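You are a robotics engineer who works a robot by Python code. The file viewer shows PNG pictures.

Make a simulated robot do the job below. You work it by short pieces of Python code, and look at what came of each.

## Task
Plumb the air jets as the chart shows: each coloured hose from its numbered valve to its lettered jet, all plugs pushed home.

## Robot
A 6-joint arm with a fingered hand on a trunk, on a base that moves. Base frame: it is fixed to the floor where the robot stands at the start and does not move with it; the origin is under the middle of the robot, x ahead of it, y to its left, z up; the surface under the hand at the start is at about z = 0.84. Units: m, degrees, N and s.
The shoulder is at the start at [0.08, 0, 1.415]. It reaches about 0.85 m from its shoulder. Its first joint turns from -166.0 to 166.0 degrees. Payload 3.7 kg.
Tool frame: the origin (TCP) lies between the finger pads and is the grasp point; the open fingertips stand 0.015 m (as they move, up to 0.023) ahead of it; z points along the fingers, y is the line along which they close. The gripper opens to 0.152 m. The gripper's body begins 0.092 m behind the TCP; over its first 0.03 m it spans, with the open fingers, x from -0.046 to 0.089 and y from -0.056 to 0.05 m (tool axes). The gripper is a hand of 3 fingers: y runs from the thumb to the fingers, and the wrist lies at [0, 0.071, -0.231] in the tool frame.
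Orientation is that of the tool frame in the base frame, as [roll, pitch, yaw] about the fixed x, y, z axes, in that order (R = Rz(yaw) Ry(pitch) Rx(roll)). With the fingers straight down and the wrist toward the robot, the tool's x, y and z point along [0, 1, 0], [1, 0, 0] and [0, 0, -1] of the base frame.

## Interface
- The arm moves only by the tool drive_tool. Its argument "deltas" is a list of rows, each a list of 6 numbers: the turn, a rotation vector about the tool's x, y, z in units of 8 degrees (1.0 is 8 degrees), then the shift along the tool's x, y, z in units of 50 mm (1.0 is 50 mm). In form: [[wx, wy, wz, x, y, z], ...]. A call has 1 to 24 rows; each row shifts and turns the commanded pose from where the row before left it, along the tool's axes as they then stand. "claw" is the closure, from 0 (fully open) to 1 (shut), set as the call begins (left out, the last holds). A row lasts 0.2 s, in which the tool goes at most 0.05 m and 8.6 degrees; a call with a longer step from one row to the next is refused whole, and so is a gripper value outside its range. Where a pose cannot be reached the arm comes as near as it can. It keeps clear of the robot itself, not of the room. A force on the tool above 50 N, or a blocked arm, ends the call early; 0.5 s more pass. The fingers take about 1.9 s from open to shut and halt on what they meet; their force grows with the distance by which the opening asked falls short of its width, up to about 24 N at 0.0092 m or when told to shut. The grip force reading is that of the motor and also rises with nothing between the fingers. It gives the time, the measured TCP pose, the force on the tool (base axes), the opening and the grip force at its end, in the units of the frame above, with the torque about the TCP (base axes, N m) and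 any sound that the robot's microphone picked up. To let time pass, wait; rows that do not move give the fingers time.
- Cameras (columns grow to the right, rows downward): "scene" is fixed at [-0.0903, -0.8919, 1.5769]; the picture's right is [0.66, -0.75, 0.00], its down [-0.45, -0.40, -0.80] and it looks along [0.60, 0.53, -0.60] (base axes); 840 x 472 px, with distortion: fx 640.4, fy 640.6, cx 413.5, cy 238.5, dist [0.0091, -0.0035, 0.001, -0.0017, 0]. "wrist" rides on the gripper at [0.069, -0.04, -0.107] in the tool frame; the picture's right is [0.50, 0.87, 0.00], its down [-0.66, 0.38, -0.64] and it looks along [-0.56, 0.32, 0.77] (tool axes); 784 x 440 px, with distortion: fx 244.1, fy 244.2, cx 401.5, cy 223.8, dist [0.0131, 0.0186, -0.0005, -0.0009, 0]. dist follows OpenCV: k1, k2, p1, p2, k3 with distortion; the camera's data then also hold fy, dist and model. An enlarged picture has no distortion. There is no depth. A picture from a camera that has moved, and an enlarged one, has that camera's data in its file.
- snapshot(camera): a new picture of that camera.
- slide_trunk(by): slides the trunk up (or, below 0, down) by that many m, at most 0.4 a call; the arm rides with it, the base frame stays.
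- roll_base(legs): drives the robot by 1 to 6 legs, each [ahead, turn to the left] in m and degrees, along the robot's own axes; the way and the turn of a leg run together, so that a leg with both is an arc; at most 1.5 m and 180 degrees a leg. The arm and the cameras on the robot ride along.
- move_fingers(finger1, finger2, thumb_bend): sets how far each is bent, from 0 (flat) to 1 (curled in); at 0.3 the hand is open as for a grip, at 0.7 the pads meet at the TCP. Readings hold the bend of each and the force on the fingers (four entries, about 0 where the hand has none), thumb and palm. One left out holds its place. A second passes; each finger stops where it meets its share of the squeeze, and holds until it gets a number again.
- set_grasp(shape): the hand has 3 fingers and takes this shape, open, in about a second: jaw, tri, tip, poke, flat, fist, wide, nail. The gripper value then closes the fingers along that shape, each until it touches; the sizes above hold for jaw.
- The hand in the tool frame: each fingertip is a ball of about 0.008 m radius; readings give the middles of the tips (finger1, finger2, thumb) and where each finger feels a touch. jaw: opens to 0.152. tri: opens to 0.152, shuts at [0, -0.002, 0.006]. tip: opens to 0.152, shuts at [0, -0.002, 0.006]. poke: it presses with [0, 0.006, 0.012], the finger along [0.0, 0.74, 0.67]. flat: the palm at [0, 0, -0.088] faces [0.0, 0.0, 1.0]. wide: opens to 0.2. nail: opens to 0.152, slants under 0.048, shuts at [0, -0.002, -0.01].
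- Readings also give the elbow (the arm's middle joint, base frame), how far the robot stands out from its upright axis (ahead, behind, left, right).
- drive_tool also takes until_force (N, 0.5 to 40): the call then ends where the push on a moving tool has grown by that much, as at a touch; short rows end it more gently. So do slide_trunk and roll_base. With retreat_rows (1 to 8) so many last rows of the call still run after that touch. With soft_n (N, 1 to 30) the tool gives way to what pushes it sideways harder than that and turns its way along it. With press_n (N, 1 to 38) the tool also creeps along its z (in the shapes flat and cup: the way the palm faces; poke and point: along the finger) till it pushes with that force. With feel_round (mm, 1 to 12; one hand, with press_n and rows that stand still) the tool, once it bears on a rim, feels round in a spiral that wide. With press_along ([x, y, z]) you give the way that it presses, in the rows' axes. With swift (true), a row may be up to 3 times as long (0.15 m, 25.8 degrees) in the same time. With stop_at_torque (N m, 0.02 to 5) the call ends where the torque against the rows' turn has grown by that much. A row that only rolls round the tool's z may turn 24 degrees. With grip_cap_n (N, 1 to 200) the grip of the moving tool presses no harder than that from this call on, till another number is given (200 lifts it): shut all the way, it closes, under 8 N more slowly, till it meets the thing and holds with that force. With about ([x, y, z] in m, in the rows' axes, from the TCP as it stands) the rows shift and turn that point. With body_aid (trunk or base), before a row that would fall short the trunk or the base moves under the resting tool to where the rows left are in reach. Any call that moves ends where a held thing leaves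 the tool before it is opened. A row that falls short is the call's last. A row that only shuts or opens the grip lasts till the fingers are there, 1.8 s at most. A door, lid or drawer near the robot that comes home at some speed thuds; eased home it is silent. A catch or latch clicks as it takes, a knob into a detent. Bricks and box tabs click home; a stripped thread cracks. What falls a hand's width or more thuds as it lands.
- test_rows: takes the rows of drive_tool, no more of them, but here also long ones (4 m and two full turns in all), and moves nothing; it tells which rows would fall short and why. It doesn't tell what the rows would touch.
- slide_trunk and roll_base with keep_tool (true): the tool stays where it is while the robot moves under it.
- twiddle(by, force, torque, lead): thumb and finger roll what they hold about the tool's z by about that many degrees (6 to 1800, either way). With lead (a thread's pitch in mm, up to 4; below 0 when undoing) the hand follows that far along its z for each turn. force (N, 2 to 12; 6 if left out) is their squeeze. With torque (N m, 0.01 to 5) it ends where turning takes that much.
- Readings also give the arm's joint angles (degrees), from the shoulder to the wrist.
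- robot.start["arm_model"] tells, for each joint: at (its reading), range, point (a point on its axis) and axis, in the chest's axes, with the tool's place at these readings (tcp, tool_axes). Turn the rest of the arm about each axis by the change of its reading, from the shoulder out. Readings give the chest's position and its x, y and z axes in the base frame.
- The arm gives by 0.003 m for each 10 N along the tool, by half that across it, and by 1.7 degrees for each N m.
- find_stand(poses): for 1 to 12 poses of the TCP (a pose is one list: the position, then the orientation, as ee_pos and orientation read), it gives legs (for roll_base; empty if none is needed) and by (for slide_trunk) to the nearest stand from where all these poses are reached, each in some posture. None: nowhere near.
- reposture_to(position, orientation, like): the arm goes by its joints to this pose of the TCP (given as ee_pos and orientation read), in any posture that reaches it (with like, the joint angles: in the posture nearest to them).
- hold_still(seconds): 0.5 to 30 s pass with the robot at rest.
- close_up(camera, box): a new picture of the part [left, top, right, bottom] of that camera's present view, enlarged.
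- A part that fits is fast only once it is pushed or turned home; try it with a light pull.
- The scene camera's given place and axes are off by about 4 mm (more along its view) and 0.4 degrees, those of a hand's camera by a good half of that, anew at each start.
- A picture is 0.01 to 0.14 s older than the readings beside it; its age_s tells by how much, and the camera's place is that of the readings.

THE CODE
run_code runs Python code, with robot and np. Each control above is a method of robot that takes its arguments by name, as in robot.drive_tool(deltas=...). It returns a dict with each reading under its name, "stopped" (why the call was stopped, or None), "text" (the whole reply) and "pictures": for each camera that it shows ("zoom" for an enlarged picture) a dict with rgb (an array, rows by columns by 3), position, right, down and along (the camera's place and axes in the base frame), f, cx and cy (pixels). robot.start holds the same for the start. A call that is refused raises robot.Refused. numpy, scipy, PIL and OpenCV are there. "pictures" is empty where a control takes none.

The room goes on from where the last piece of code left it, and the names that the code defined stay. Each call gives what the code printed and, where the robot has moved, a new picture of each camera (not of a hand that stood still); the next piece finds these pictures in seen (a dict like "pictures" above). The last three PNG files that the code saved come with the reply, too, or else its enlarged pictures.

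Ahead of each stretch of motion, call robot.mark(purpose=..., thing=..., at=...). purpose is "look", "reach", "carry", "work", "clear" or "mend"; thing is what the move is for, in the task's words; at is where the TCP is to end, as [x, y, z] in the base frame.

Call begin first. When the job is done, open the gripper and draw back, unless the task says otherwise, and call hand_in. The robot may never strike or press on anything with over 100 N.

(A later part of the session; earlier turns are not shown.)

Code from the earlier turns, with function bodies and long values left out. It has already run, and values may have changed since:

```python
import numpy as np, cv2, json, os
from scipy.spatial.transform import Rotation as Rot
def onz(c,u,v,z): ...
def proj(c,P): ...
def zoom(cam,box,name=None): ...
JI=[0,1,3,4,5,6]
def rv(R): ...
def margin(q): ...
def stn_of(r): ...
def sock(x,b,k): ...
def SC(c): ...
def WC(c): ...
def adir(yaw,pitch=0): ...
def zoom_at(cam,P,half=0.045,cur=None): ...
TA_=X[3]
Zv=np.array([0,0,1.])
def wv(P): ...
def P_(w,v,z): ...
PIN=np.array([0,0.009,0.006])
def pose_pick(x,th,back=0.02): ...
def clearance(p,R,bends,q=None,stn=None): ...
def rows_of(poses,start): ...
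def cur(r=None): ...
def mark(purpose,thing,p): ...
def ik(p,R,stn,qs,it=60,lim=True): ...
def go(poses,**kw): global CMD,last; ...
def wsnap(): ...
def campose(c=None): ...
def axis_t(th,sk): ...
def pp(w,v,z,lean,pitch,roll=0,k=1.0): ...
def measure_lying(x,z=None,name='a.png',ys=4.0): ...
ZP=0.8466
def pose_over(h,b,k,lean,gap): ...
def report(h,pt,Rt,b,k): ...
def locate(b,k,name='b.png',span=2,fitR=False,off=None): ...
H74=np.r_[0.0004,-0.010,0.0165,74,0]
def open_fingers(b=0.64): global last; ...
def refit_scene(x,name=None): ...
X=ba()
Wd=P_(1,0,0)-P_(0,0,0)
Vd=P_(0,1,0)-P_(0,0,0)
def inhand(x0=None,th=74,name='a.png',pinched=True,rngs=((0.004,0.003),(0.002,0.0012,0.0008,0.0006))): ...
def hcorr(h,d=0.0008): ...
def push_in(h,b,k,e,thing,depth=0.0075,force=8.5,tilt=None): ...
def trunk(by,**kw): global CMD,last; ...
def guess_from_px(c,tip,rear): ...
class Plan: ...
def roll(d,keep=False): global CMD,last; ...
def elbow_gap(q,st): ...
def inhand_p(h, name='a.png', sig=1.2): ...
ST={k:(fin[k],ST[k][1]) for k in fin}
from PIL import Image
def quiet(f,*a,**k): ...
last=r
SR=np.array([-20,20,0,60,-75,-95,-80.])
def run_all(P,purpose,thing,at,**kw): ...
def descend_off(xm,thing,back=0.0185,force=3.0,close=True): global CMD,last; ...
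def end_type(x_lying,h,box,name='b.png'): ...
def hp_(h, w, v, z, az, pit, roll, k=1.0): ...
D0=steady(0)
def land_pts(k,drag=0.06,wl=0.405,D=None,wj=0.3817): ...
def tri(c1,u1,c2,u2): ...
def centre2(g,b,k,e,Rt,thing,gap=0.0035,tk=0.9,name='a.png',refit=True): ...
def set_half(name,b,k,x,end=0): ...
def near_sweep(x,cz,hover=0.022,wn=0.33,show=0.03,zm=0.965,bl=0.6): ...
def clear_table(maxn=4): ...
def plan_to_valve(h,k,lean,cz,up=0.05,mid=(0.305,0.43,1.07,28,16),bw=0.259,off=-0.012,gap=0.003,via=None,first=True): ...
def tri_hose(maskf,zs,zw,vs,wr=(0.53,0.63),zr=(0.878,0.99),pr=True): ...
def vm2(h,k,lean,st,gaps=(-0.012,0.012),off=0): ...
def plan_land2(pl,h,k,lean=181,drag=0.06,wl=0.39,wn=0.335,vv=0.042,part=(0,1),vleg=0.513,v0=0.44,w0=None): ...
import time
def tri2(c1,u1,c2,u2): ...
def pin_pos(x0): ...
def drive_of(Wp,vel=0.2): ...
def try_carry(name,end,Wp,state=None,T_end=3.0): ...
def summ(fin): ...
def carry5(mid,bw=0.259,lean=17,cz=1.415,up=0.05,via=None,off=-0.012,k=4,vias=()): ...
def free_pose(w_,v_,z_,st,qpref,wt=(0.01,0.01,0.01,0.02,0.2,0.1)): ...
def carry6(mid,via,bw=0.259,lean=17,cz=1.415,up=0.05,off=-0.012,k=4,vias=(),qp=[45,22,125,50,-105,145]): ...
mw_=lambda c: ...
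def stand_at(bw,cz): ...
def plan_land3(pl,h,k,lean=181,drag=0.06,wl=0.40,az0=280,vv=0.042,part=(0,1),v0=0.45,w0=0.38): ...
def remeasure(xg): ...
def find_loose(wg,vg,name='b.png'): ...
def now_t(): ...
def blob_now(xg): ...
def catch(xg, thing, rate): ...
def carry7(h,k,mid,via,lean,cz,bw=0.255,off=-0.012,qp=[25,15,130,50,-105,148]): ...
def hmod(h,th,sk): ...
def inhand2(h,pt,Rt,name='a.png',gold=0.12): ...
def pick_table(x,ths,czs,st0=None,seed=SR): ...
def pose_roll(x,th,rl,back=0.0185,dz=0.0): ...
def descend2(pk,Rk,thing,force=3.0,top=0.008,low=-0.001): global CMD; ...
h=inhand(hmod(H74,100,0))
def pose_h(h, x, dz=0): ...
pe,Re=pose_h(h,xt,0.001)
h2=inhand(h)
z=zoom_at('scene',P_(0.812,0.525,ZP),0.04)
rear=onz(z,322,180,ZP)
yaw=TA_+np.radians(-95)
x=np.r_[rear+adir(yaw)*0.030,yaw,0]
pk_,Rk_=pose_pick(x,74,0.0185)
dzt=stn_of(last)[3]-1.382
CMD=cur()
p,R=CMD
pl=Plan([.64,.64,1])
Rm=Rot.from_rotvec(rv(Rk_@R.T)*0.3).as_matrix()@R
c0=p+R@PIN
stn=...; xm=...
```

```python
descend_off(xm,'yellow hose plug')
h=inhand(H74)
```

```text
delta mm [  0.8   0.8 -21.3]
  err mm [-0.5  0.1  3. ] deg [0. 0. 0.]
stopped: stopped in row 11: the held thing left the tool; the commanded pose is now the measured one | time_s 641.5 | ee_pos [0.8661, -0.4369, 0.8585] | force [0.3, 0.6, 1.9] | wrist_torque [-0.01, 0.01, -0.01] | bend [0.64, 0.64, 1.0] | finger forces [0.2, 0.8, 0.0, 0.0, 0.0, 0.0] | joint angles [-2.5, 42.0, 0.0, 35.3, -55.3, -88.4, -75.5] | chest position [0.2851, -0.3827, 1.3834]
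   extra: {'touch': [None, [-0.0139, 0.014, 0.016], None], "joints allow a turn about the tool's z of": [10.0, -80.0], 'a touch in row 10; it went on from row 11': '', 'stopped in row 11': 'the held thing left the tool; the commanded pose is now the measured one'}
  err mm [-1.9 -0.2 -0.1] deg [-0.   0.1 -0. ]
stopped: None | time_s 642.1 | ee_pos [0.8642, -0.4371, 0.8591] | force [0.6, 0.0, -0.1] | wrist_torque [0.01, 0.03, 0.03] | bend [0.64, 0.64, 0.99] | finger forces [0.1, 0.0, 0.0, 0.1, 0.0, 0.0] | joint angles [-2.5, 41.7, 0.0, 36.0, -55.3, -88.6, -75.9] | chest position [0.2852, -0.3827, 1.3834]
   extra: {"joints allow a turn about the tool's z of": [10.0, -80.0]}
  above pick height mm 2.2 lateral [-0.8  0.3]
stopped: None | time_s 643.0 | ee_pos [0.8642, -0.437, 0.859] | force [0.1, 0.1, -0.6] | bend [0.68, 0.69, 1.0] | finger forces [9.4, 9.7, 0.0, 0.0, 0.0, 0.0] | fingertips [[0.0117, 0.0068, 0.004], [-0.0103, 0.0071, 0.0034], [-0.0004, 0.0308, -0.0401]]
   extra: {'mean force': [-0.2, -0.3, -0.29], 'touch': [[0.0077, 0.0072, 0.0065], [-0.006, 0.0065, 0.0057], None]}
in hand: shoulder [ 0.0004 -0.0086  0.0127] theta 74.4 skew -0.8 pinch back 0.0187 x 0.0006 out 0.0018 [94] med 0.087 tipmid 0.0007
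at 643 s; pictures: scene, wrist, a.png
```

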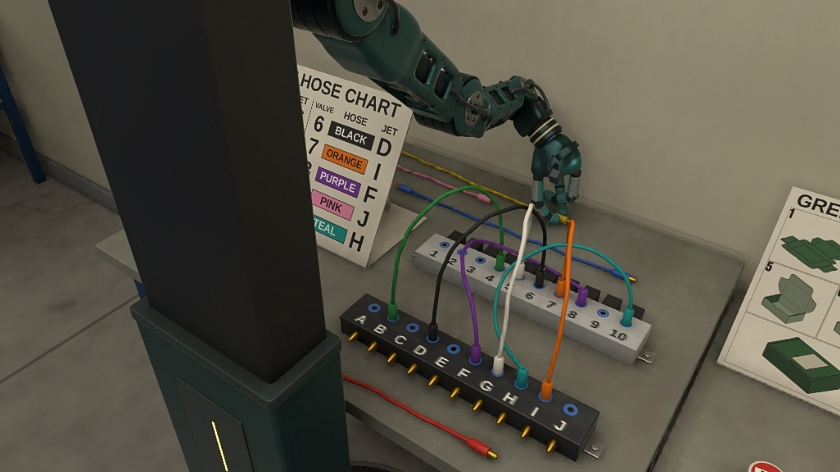

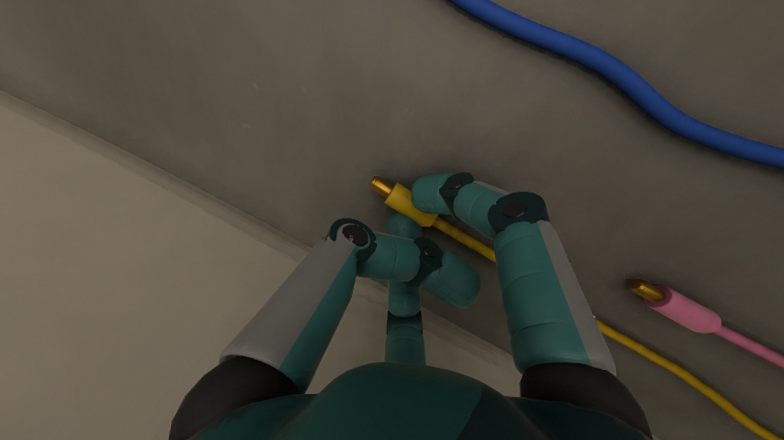

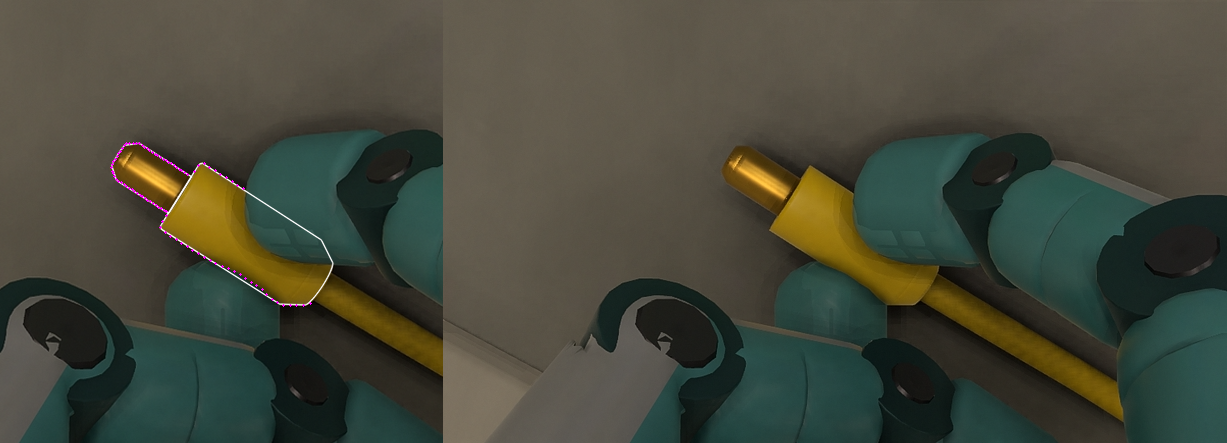

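```python
mark('carry','yellow hose plug to jet E',sock(X,0,4)+[0,0,0.03])
trunk(1.465-stn_of(last)[3]); stn=stn_of(last)
out=end_type(xm,h,(380,130,620,280))
def plan_land4(pl,h,k,lean=181,drag=0.06,wl=0.385,wn=0.34,vleg=0.439,az0=274,vv=0.042,part=(0,1),v0=0.43,w0=0.40,wlast=None):
    ph,Rh=pose_over(h,0,k,lean,0.011); L_=[list(l) for l in land_pts(k,drag,wl)]; rl=[90,95,95,95,95,93,91,90,90,270-lean]; fa=[1,0.95,0.8,0.65,0.45,0.2,0.05,0,0,0]
    for i,l in enumerate(L_):
        t=np.clip((l[1]-(vleg-0.16))/0.13,0,1); t=t*t*(3-2*t); da=(az0-270)*fa[i]; l[3]=270+da; l[0]=wl+(wn-wl)*t+min(D0[i],0.14)*np.sin(np.radians(da))*0.7
    L_[-1][0]=0.5*(wn+0.3817)+0.002 if wlast is None else wlast
    if 0 in part: pl.arm([hp_(h,w0,0.5*(v0+L_[0][1]),1.385,276,-40,50),hp_(h,*L_[0],rl[0],k=0.8)],v=vv,w=8,sm=1.0)
    if 1 in part: pl.arm([hp_(h,*L_[i],rl[i],k=(0.6 if i==1 else 0.8 if i==2 else 1.0)) for i in range(1,len(L_))]+[(ph,Rh,0.5)],v=vv,w=8)
    return pl
pl=Plan([.69,.69,1]); p,R=CMD; c=wv(p+R@PIN)
pl.arm([pp(c[0]+0.008,c[1]+0.01,1.12,272,-22),pp(0.815,0.435,1.385,275,-60)],v=0.042,w=8); pl.roll(-0.14)
plan_land4(pl,h,4,wl=0.395); print(pl.ok,min(elbow_gap(f_[3],f_[4]) for f_ in pl.fr))
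st_=dict(ST); st_['yellow']=(out[0].copy(),(0,0))
fin=pl.sim(st_,'yellow',0,h); print(np.round(fin['yellow'][-3:],3),summ(fin))
```

```text
stopped: None | time_s 644.6 | ee_pos [0.8651, -0.4383, 0.9413] | force [-0.2, -0.1, 0.1] | joint angles [-2.5, 41.7, 0.0, 36.3, -55.3, -88.8, -76.1] | chest position [0.2869, -0.3826, 1.4638]
   extra: {'touch': [[0.0071, 0.0072, 0.0068], [-0.0064, 0.0068, 0.0056], None]}
rows 13 ikerr 0.0000 margin 14 (6, [-14, 40, 74, -92, -101, -113]) max dq 8 end [-26, 49, 75, -122, -91, -129] {}
ride {} 
rows 16 ikerr 0.0000 margin 21 (15, [-56, 28, 97, -111, -94, -48]) max dq 9 end [-56, 28, 97, -111, -94, -48] {}
rows 21 ikerr 0.0000 margin 17 (11, [-18, -15, 130, -50, -84, -6]) max dq 12 end [32, -2, 83, 24, -54, -43] {'jets': (0.0221, 'f3.0', 20), 'nozzles': (0.0227, 'f3.0', 20), 'plugF': (0.0129, 'f2.tip', 20), 'plugD': (0.0144, 'f1.tip', 20), 'h_purple': (0.0057, 'f2.1', 20), 'h_black': (0.0069, 'f1.1', 20)}
True 0.06804757434044517
  touches: {'teal/orange': (0.0, 17.0), 'purple/white': (0.0, 17.0), 'purple/black': (0.0, 0.0), 'purple/orange': (0.0, 17.0), 'black/white': (0.0, 0.1), 'teal/black': (0.1, 17.0), 'orange/black': (0.2, 17.0), 'orange/white': (0.6, 17.0), 'purple/green': (1.0, 17.0), 'black/yellow': (14.9, 17.0)} T 15.5 max moment 0.0603
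[[0.378 0.177 0.846]
 [0.378 0.155 0.846]
 [0.379 0.134 0.846]] {'teal': '0.584/1.002', 'purple': '0.503/1.002', 'orange': '0.636/1.066', 'black': '0.577/1.067', 'white': '0.622/1.066', 'green': '0.504/1.067', 'yellow': '0.370/0.987'}
at 645 s; pictures: scene, wrist, b.png, a.png
```

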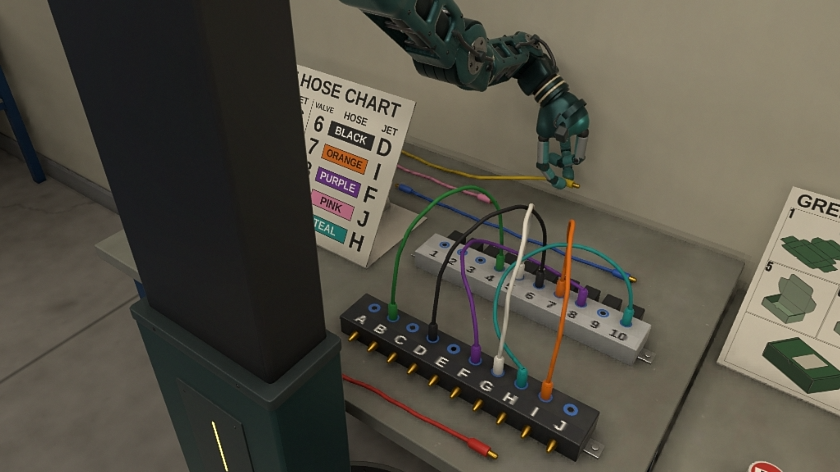

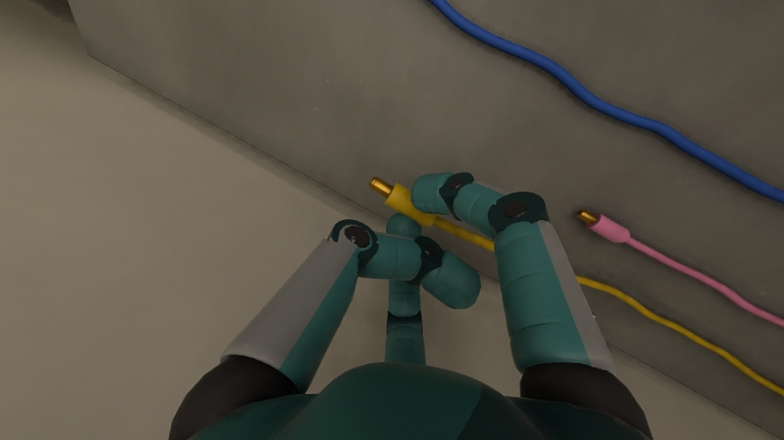

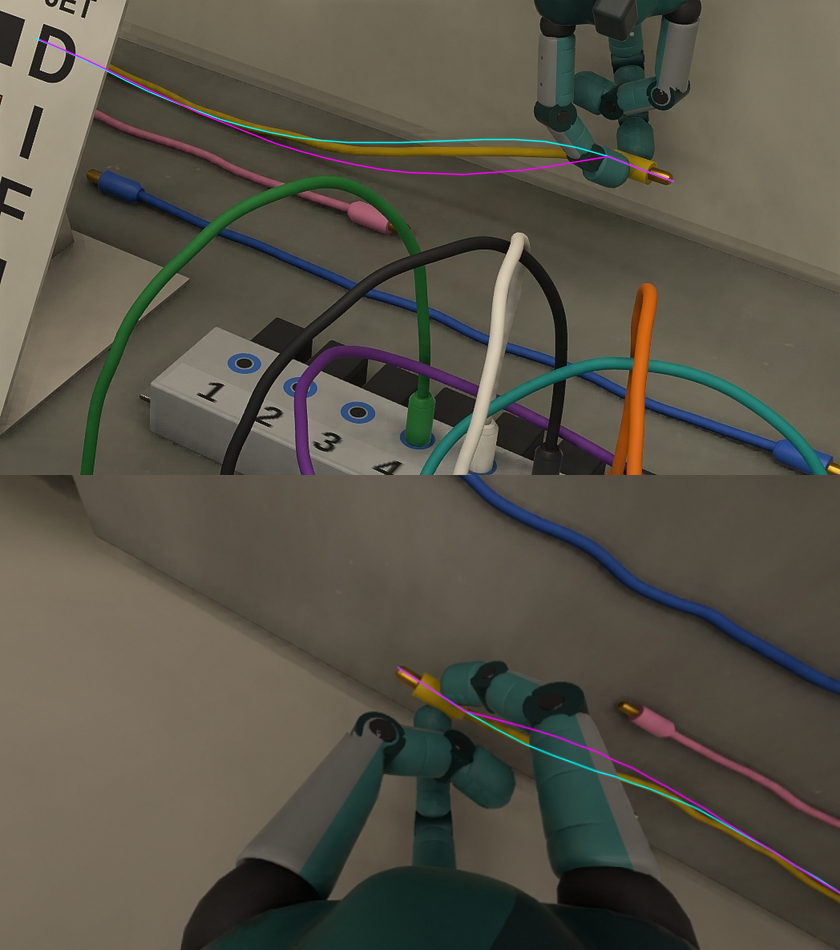

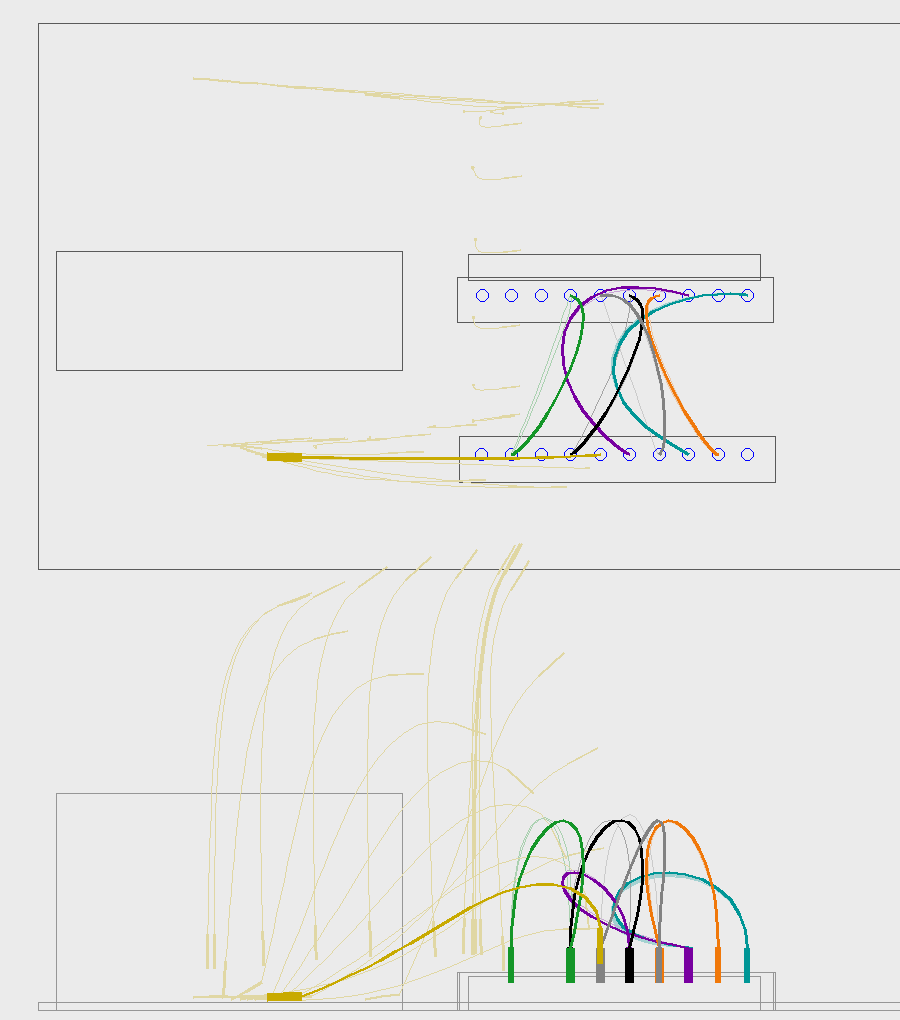

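```python
run_all(pl.steps[0][1],'carry','yellow hose plug to jet E',sock(X,0,4)+[0,0,0.03])
time.sleep(2.0)
cs=SC(zoom('scene',(440,100,600,220))); cw=WC(wsnap())
Image.fromarray(np.vstack([cs['rgb'],cv2.resize(cw['rgb'],(840,471))])).save('a.png')
```

```text
err mm [-2.7  1.  -0.5] deg [-0.16 -0.23 -0.2 ]
stopped: None | time_s 647.7 | ee_pos [0.852, -0.3444, 1.3947] | force [-0.1, -0.3, -0.2] | wrist_torque [-0.01, -0.03, -0.02] | bend [0.68, 0.69, 1.0] | finger forces [8.5, 8.2, 0.0, 0.0, 0.1, 0.0] | joint angles [-25.8, 48.7, 0.0, 75.3, -122.8, -90.9, -128.7] | chest position [0.2868, -0.3827, 1.4638]
   extra: {'touch': [[0.0071, 0.0079, 0.007], [-0.0057, 0.0068, 0.0062], None], "joints allow a turn about the tool's z of": [30.0, -40.0]}
at 650 s; pictures: scene, wrist, a.png
```

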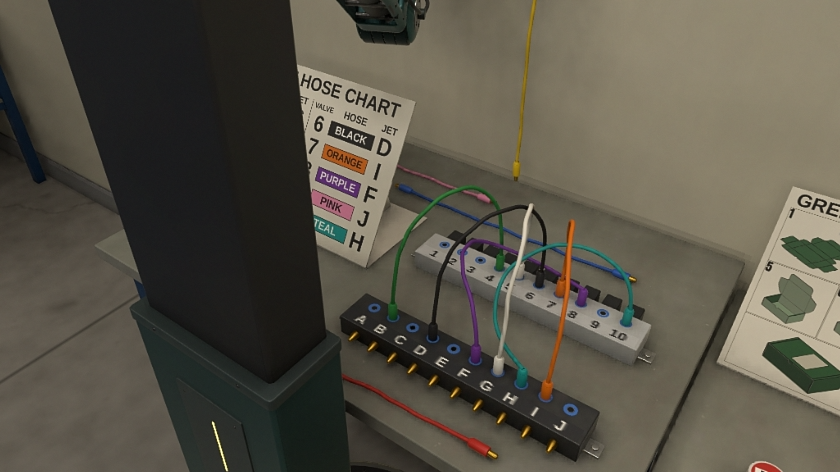

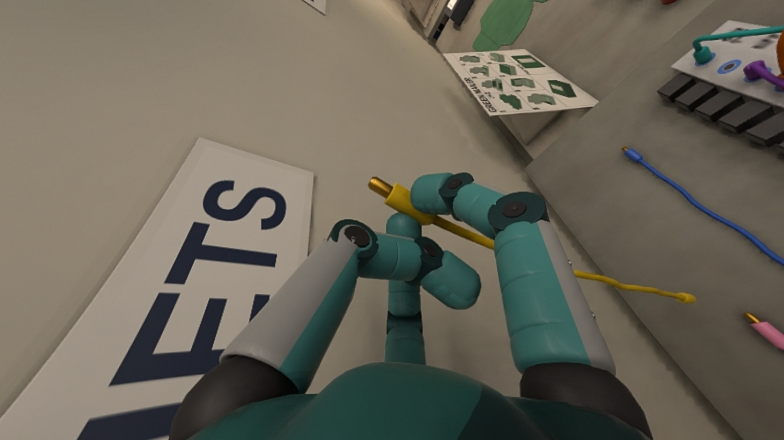

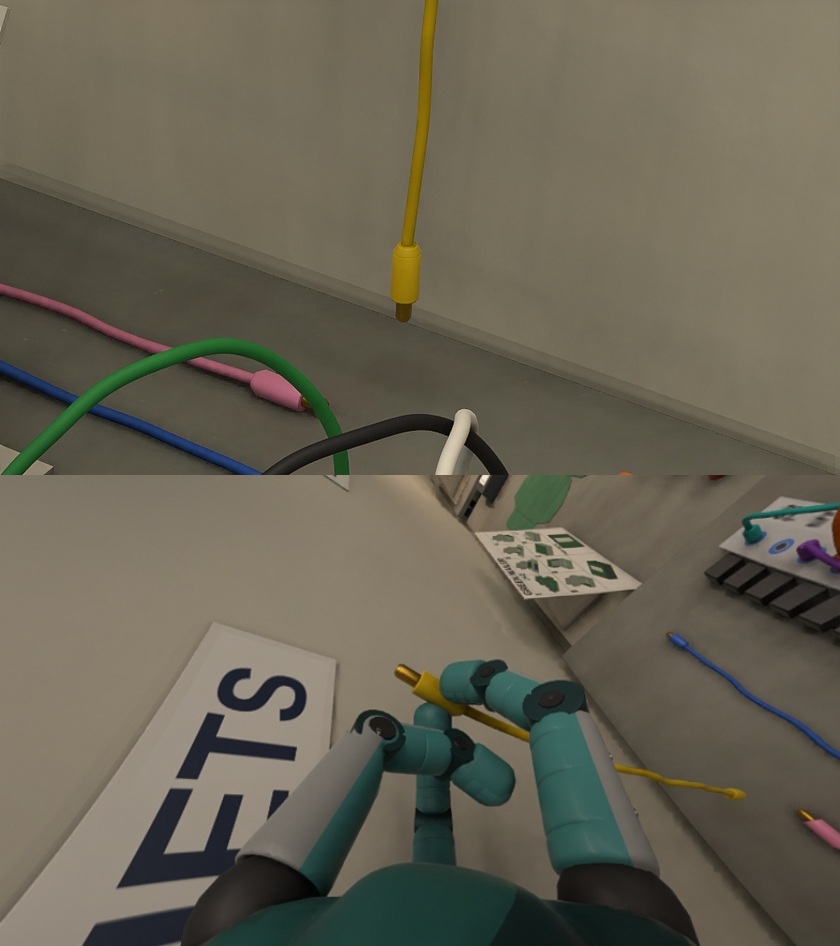

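```python
tp,d=tri(cs,np.array([403,320.]),cw,np.array([694,298.])); print(tp,d)
if 0.36<tp[1]<0.42 and tp[2]>0.885:
    w0_=wv(np.array([*stn_of(last)[:2],0]))[0]
    mark('carry','yellow hose plug to jet E',sock(X,0,4)+[0,0,0.03])
    roll((-0.143-w0_)*0.995); stn=stn_of(last)
    pl=Plan([.69,.69,1]); plan_land4(pl,h,4,wl=0.40); print(pl.ok,min(elbow_gap(f_[3],f_[4]) for f_ in pl.fr))
```

```text
[0.8128 0.4158 0.8973] 0.0033452084552544406
stopped: None | time_s 652.5 | ee_pos [0.4863, -0.3767, 1.3949] | force [-1.4, -0.2, 0.1] | finger forces [8.6, 8.4, 0.1, 0.0, 0.1, 0.0] | robot x, y, heading [-0.0788, -0.4183, 6.0] | chest position [-0.0802, -0.4174, 1.4637]
   extra: {'touch': [[0.0062, 0.0068, 0.0068], [-0.006, 0.0065, 0.0065], None]}
  base w,v [-0.1226  0.407 ] heading 5.8
rows 16 ikerr 0.0000 margin 20 (15, [-57, 27, 99, -112, -95, -50]) max dq 9 end [-57, 27, 99, -112, -95, -50] {}
rows 21 ikerr 0.0000 margin 15 (11, [-19, -18, 132, -51, -85, -5]) max dq 13 end [35, -5, 85, 25, -55, -45] {'jets': (0.0221, 'f3.0', 20), 'nozzles': (0.0227, 'f3.0', 20), 'plugF': (0.0129, 'f2.tip', 20), 'plugD': (0.0144, 'f1.tip', 20), 'h_purple': (0.0057, 'f2.1', 20), 'h_black': (0.0069, 'f1.1', 20)}
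True 0.04988607581253798
at 653 s; pictures: scene, wrist
```

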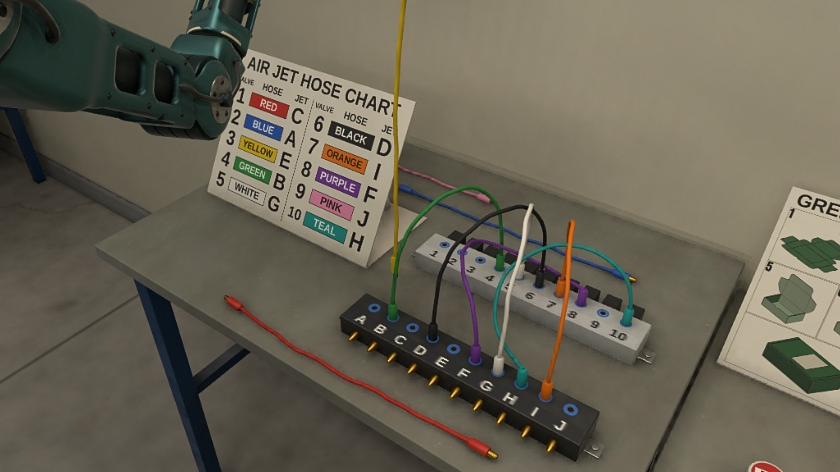

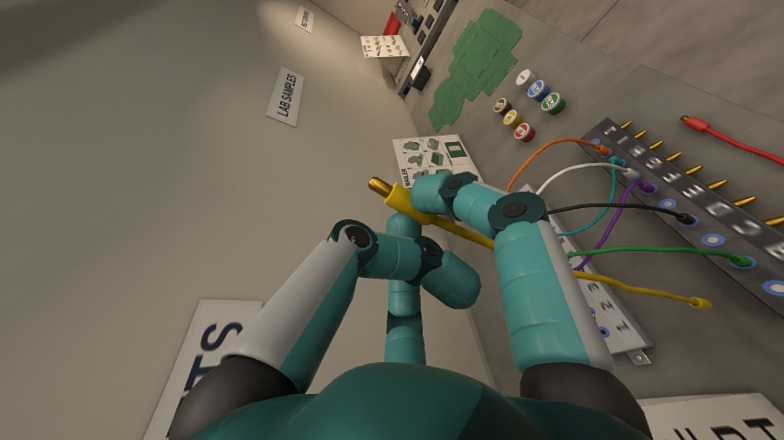

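```python
def test_plan(pl):
    A=[s[1] for s in pl.steps if isinstance(s[1],list)]; P=A[0][3::4]+[A[0][-1]]+A[1] if len(A)>1 else A[0]
    if len(P)>24: P=P[:5]+[P[i] for i in np.unique(np.round(np.linspace(5,len(P)-1,19)).astype(int))]
    return robot.test_rows(deltas=rows_of(P,CMD))['text'][:200]
for wn in (0.34,0.35,0.355):
    pl=Plan([.69,.69,1]); quiet(plan_land4,pl,h,4,wl=0.40,wn=wn); g_=[elbow_gap(f_[3],f_[4]) for f_ in pl.fr]; i=int(np.argmin(g_))
    print(wn,pl.ok,'%.3f'%g_[i],np.round(pl.fr[i][3][JI]),test_plan(pl))
```

```text
0.34 True 0.050 [  1. -21. 129. -28. -71. -11.] every row is in reach
fingertips at the last pose, as now bent (base frame): [[0.431, -0.496, 0.919], [0.432, -0.519, 0.918], [0.395, -0.513, 0.953]]
0.35 True 0.061 [  0. -19. 128. -29. -72. -11.] every row is in reach
fingertips at the last pose, as now bent (base frame): [[0.431, -0.496, 0.919], [0.432, -0.519, 0.918], [0.395, -0.513, 0.953]]
0.355 True 0.066 [  0. -18. 128. -28. -72. -11.] every row is in reach
fingertips at the last pose, as now bent (base frame): [[0.431, -0.496, 0.92], [0.432, -0.519, 0.919], [0.395, -0.513, 0.953]]
at 653 s; pictures: scene, wrist
```

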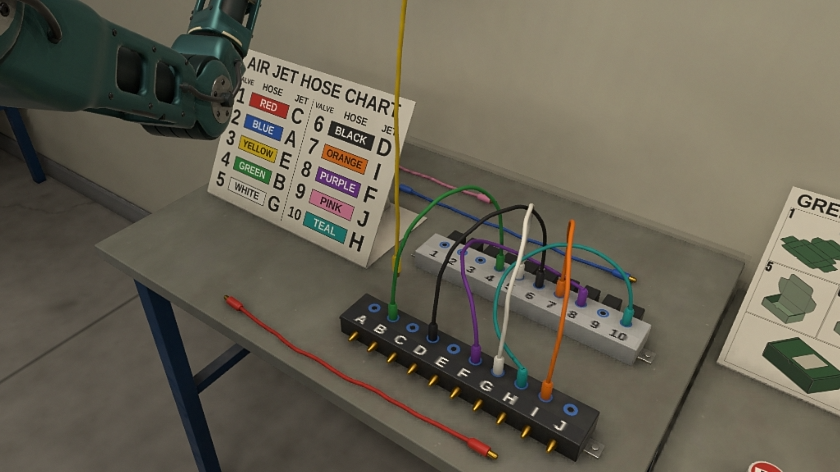

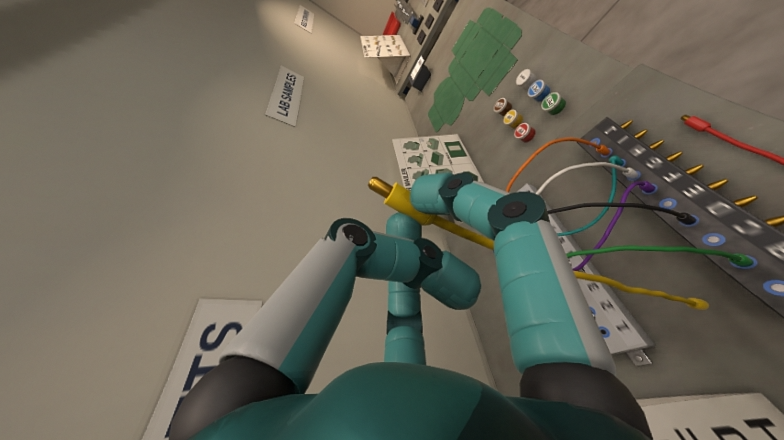

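```python
pl=Plan([.69,.69,1]); plan_land4(pl,h,4,wl=0.40,wn=0.352)
run_all(pl.steps[0][1],'carry','yellow hose plug to jet E',sock(X,0,4)+[0,0,0.03])
time.sleep(3.6)
z=SC(zoom('scene',(150,130,310,290))); im=z['rgb'].copy()
for v_ in (0.0,0.02,0.04,0.06,0.08,0.1):
    u=proj(z,np.array([P_(0.40,v_,0.88)]))[0]; cv2.circle(im,tuple(np.round(u).astype(int)),3,(255,0,0),1)
Image.fromarray(im).save('a.png')
```

```text
rows 16 ikerr 0.0000 margin 20 (15, [-57, 27, 99, -112, -95, -50]) max dq 9 end [-57, 27, 99, -112, -95, -50] {}
rows 21 ikerr 0.0000 margin 16 (11, [-19, -16, 131, -51, -85, -6]) max dq 12 end [35, -5, 85, 25, -55, -45] {'jets': (0.0221, 'f3.0', 20), 'nozzles': (0.0227, 'f3.0', 20), 'plugF': (0.0129, 'f2.tip', 20), 'plugD': (0.0144, 'f1.tip', 20), 'h_purple': (0.0057, 'f2.1', 20), 'h_black': (0.0069, 'f1.1', 20)}
  err mm [ 1.1  1.9 -0.5] deg [ 0.3   0.02 -0.1 ]
stopped: None | time_s 656.7 | ee_pos [0.4109, -0.1203, 1.3412] | force [-0.1, 0.1, -0.8] | wrist_torque [-0.04, 0.05, 0.03] | bend [0.69, 0.69, 1.0] | finger forces [10.7, 10.8, 0.1, 0.0, 0.1, 0.2] | joint angles [-57.7, 27.3, 0.0, 98.9, -112.4, -95.3, -49.8] | chest position [-0.0788, -0.4174, 1.4631]
   extra: {'touch': [[0.0067, 0.0075, 0.0086], [-0.0057, 0.0079, 0.0092], None], "joints allow a turn about the tool's z of": [230.0, -110.0]}
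at 660 s; pictures: scene, wrist, a.png
```

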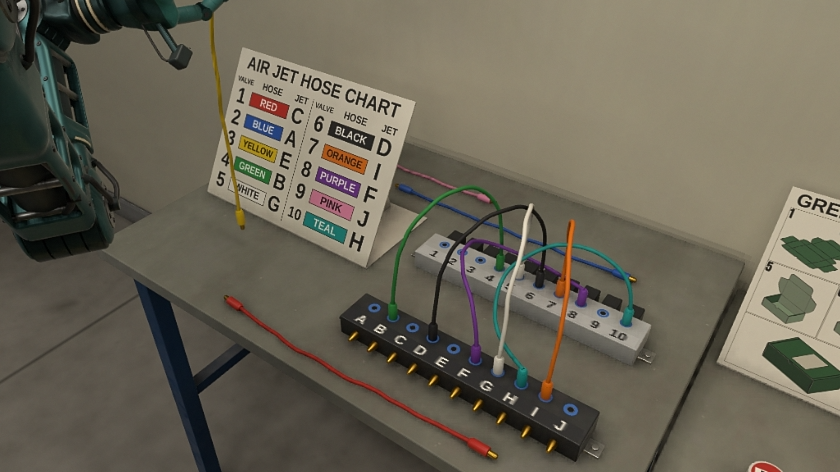

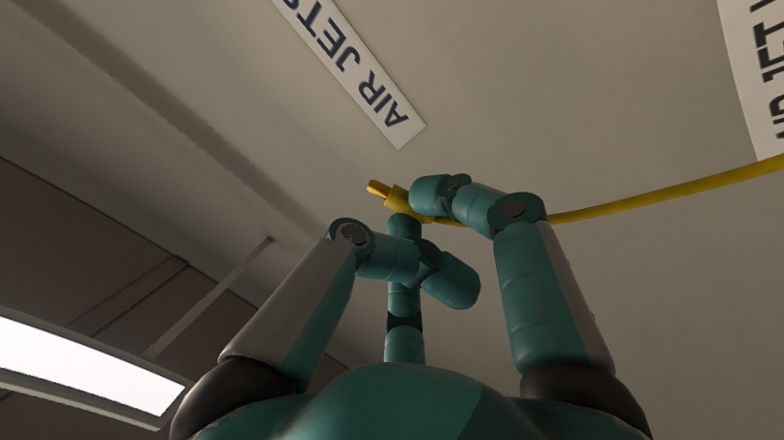

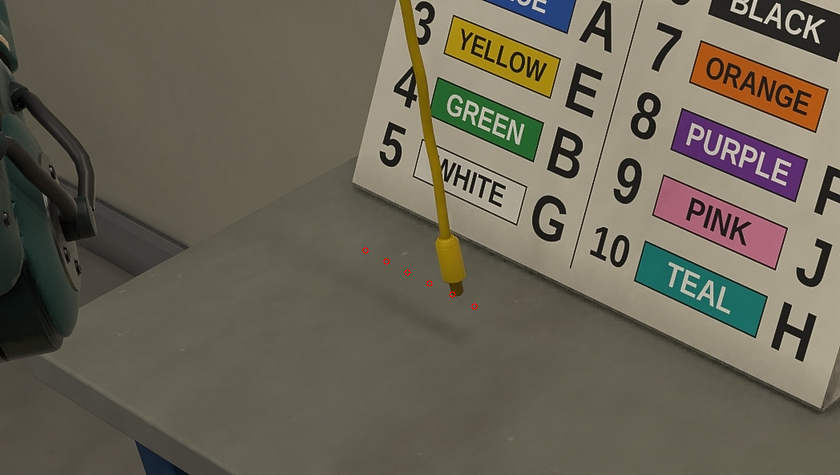

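```python
h1=inhand(h,name='c.png')
if abs(h1[3]-h[3])<6:
    run_all(pl.steps[1][1],'carry','yellow hose plug to jet E',sock(X,0,4)+[0,0,0.03])
    h=inhand(h1); pt,Rt=locate(0,4); g=hcorr(h); e=report(g,pt,Rt,0,4)
```

```text
in hand: shoulder [-0.0014 -0.0089  0.0133] theta 77.9 skew -6.0 pinch back 0.0191 x 0.0006 out 0.0033 [94] med 0.056 tipmid 0.0006
  err mm [-0.2 -1.5  0. ] deg [0.06 0.02 0.14]
stopped: None | time_s 669.9 | ee_pos [0.426, -0.5112, 0.9133] | force [0.1, 0.5, -0.5] | wrist_torque [-0.04, 0.05, 0.03] | bend [0.69, 0.69, 1.0] | finger forces [11.8, 11.0, 0.0, 0.0, 0.0, 0.0] | joint angles [35.1, -5.1, 0.0, 86.0, 24.7, -55.1, -45.4] | chest position [-0.079, -0.4177, 1.4631]
   extra: {'touch': [[0.0055, 0.008, 0.01], [-0.0064, 0.0082, 0.0104], None], "joints allow a turn about the tool's z of": [200.0, -60.0]}
in hand: shoulder [-0.0017 -0.0089  0.0143] theta 76.3 skew -6.9 pinch back 0.0194 x 0.0006 out 0.0038 [94] med 0.111 tipmid 0.0006
locate: n [32, 40] med px 0.09 tool - reading mm (w,v,z) [ 1.3 -1.3  2. ] deg [ 0.09  0.22 -0.13] dR -0.00006
pin tip - socket (w,v,z) mm [ 1.2  3.1 12.3] tilt (w,v) deg [-2.   5.9]
at 671 s; pictures: scene, wrist, c.png, a.png, b.png
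```

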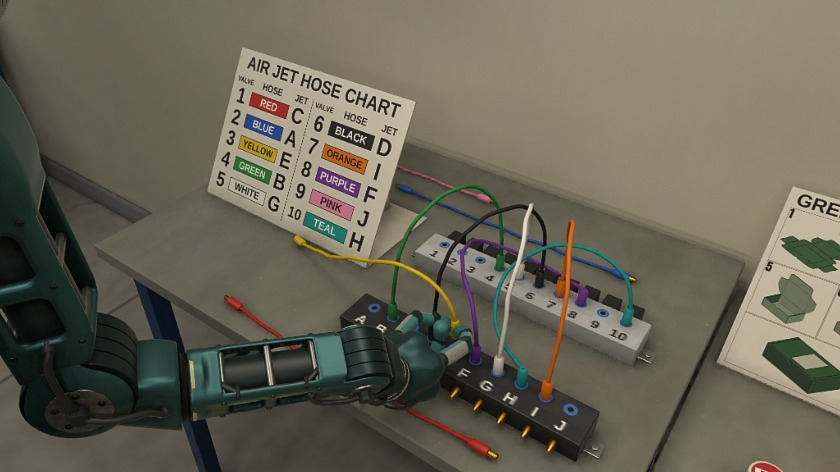

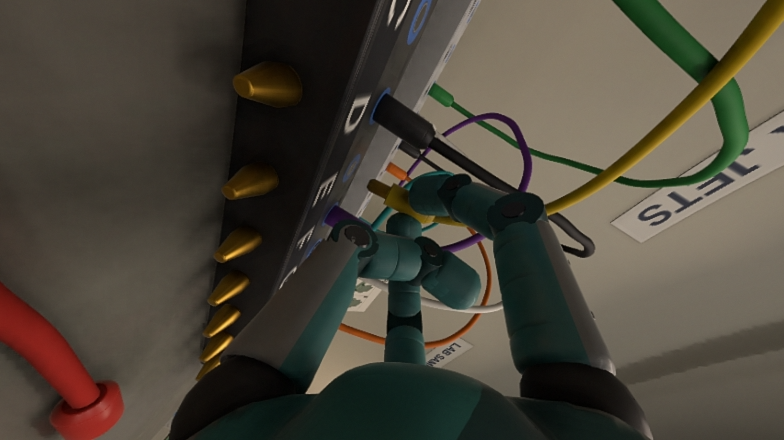

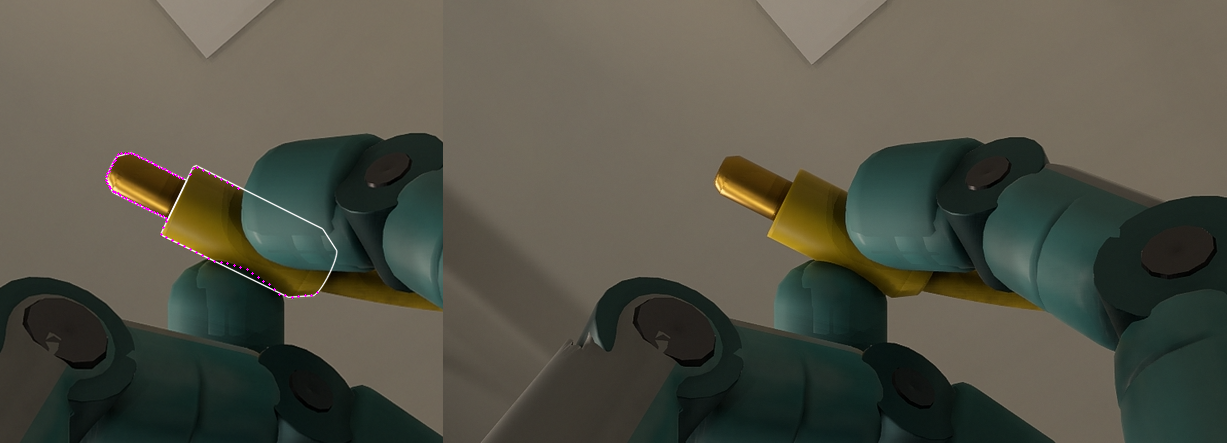

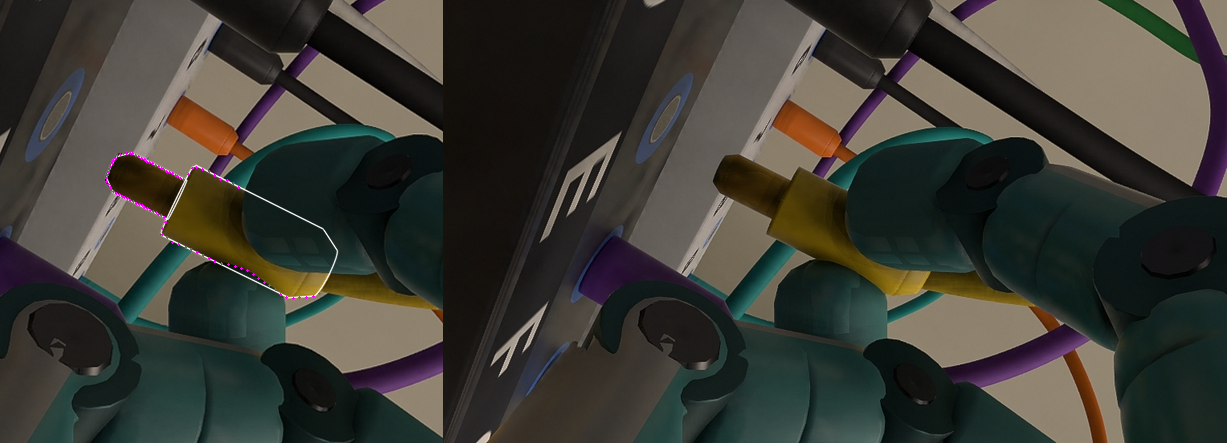

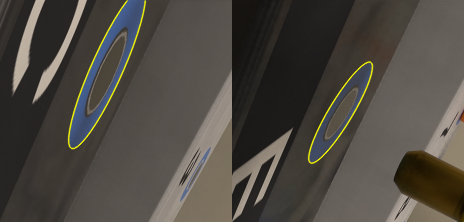

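```python
z=SC(zoom('scene',(260,215,360,275))); Image.fromarray(z['rgb']).save('a.png')
print(wv(onz(SC(seen['scene']),300,241,ZP)))
```

```text
[0.4669 0.1578 0.8466]
at 675 s; pictures: a.png
```

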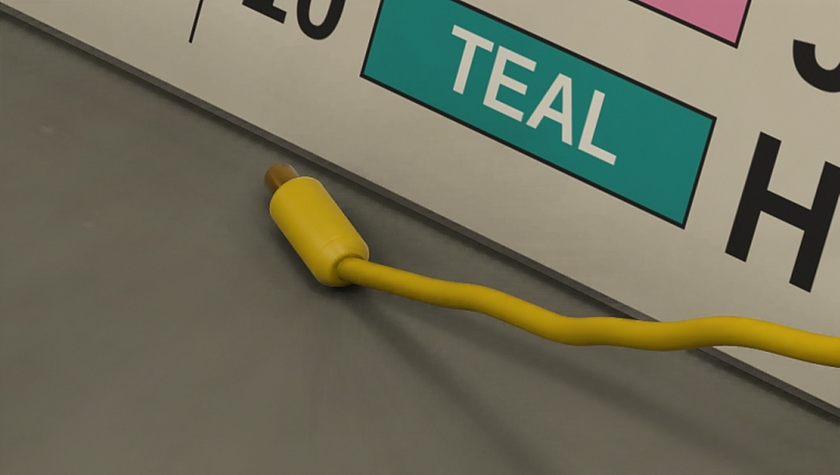

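```python
xL=guess_from_px(z,(274,168),(345,268)); xL=refit_scene(xL,name='c.png')
e,pt,Rt,g=centre2(g,0,4,e,Rt,'yellow hose plug into jet E',tk=0.75)
if np.hypot(e[0],e[1])<0.002 and e[2]>0.0015:
    r=push_in(g,0,4,e,'yellow hose plug into jet E',depth=0.0105,force=7.5)
    pt,Rt=locate(0,4); g2=hcorr(inhand_p(hcorr(g,-0.0008))); e=report(g2,pt,Rt,0,4)
```

```text
scene: [0.4609 0.148  0.8466] yaw 66.7 [84] 0.070
  err mm [-0.6  0.3 -0.1] deg [ 0.04  0.21 -0.03]
stopped: None | time_s 679.5 | ee_pos [0.4236, -0.5085, 0.9042] | force [-0.4, -0.2, -0.5] | wrist_torque [0.01, -0.02, 0.02] | bend [0.69, 0.69, 1.0] | finger forces [12.1, 12.3, 0.0, 0.0, 0.0, 0.1] | joint angles [37.3, -4.2, 0.0, 81.4, 31.2, -54.4, -49.9] | chest position [-0.0787, -0.4177, 1.4631]
   extra: {'touch': [[0.0065, 0.0083, 0.0084], [-0.0061, 0.0081, 0.0094], None], "joints allow a turn about the tool's z of": [110.0, -60.0]}
locate: n [40, 29] med px 0.08 tool - reading mm (w,v,z) [0.9 0.1 0.9] deg [0.08 0.1  0.06] dR -0.00007
in hand: shoulder [-0.0015 -0.009   0.0139] theta 76.0 skew -6.5 back 0.0194 out 0.0034 [94] med 0.144
pin tip - socket (w,v,z) mm [-1.  -0.7  2.3] tilt (w,v) deg [-0.3  1.1]
  err mm [ 1.5 -0.1  8.1] deg [-0.   -0.3   0.13]
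stopped: stopped in row 9: the force on the tool changed by as much as was asked; the commanded pose now lies on the row's line, as far along as the tool got | time_s 682.0 | ee_pos [0.4268, -0.5095, 0.8997] | force [-0.2, 0.4, 2.4] | wrist_torque [-0.03, -0.05, 0.02] | bend [0.69, 0.69, 1.0] | finger forces [11.0, 11.0, 0.1, 0.0, 0.1, 0.1] | joint angles [37.2, -3.6, 0.0, 79.4, 32.1, -53.0, -51.1] | chest position [-0.0793, -0.4173, 1.4636]
   extra: {'touch': [[0.0066, 0.0082, 0.0084], [-0.0056, 0.0075, 0.0088], None], "joints allow a turn about the tool's z of": [110.0, -50.0], 'stopped in row 9': "the force on the tool changed by as much as was asked; the commanded pose now lies on the row's line, as far along as the tool got"}
  went down mm 4.5 => depth about 2.2
locate: n [40, 15] med px 0.10 tool - reading mm (w,v,z) [-0.2 -0.8  1.4] deg [ 0.16  0.18 -0.09] dR -0.00006
in hand: shoulder [-0.001  -0.0077  0.0138] theta 75.3 skew -5.6 back 0.0181 out 0.0034 [92] med 0.158
pin tip - socket (w,v,z) mm [ 1.6 -0.8 -0.3] tilt (w,v) deg [0.8 0.2]
at 682 s; pictures: scene, wrist, c.png, b.png, a.png
```

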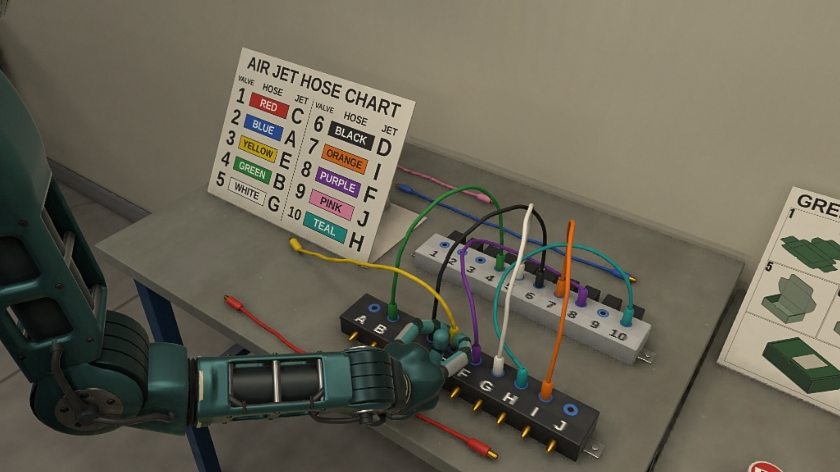

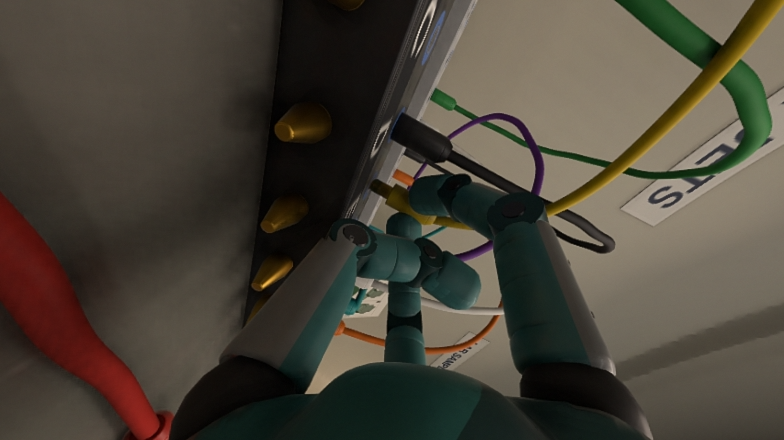

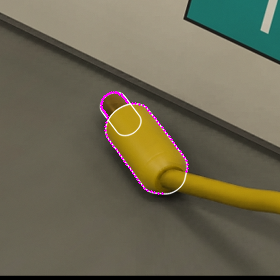

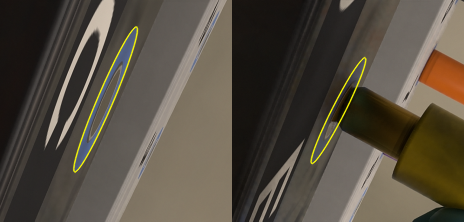

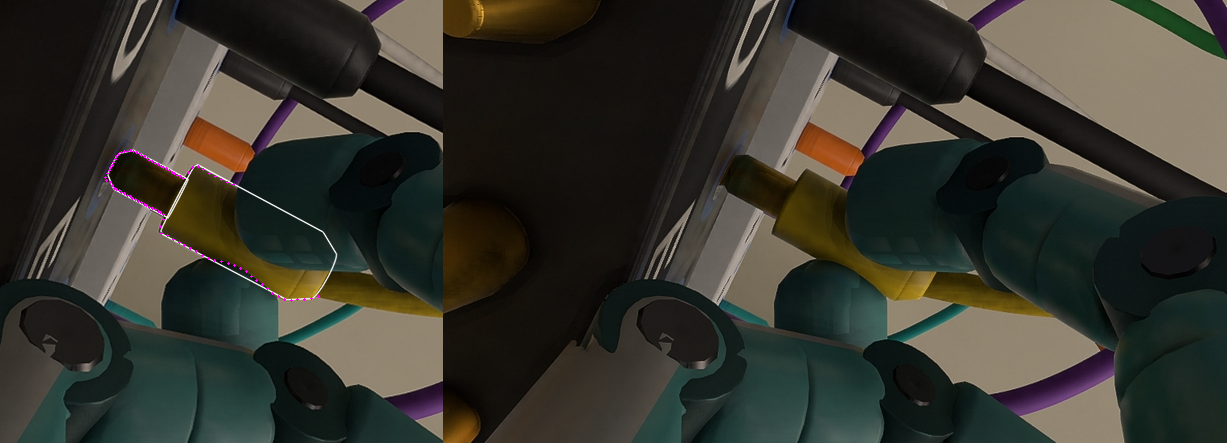

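```python
mark('mend','yellow hose plug into jet E',cur()[0]-Zv*0.008)
p,R=CMD; d=-(Wd*e[0]+Vd*e[1])
go([(p+Zv*0.002,R),(p+Zv*0.0025+d,R)])
pt,Rt=locate(0,4); g=hcorr(inhand_p(hcorr(g2,-0.0008))); e=report(g,pt,Rt,0,4)
```

```text
err mm [0.1 0.5 0. ] deg [0.19 0.12 0.01]
stopped: None | time_s 682.9 | ee_pos [0.4254, -0.51, 0.9022] | force [-0.3, 1.0, -0.6] | wrist_torque [-0.04, 0.0, 0.02] | bend [0.69, 0.69, 1.0] | finger forces [11.8, 11.5, 0.0, 0.0, 0.0, 0.1] | joint angles [37.5, -3.8, 0.0, 80.2, 31.8, -53.8, -50.8] | chest position [-0.0789, -0.4174, 1.4636]
   extra: {'touch': [[0.0058, 0.0075, 0.0091], [-0.0058, 0.008, 0.0086], None], "joints allow a turn about the tool's z of": [110.0, -60.0]}
locate: n [40, 19] med px 0.09 tool - reading mm (w,v,z) [ 0.3 -0.9  0.5] deg [ 0.07  0.2  -0.14] dR -0.00007
in hand: shoulder [-0.001  -0.0077  0.014 ] theta 75.0 skew -5.3 back 0.0182 out 0.0034 [92] med 0.172
pin tip - socket (w,v,z) mm [ 0.7 -0.8  1.2] tilt (w,v) deg [ 1.  -0.2]
at 683 s; pictures: scene, wrist, b.png, a.png
```

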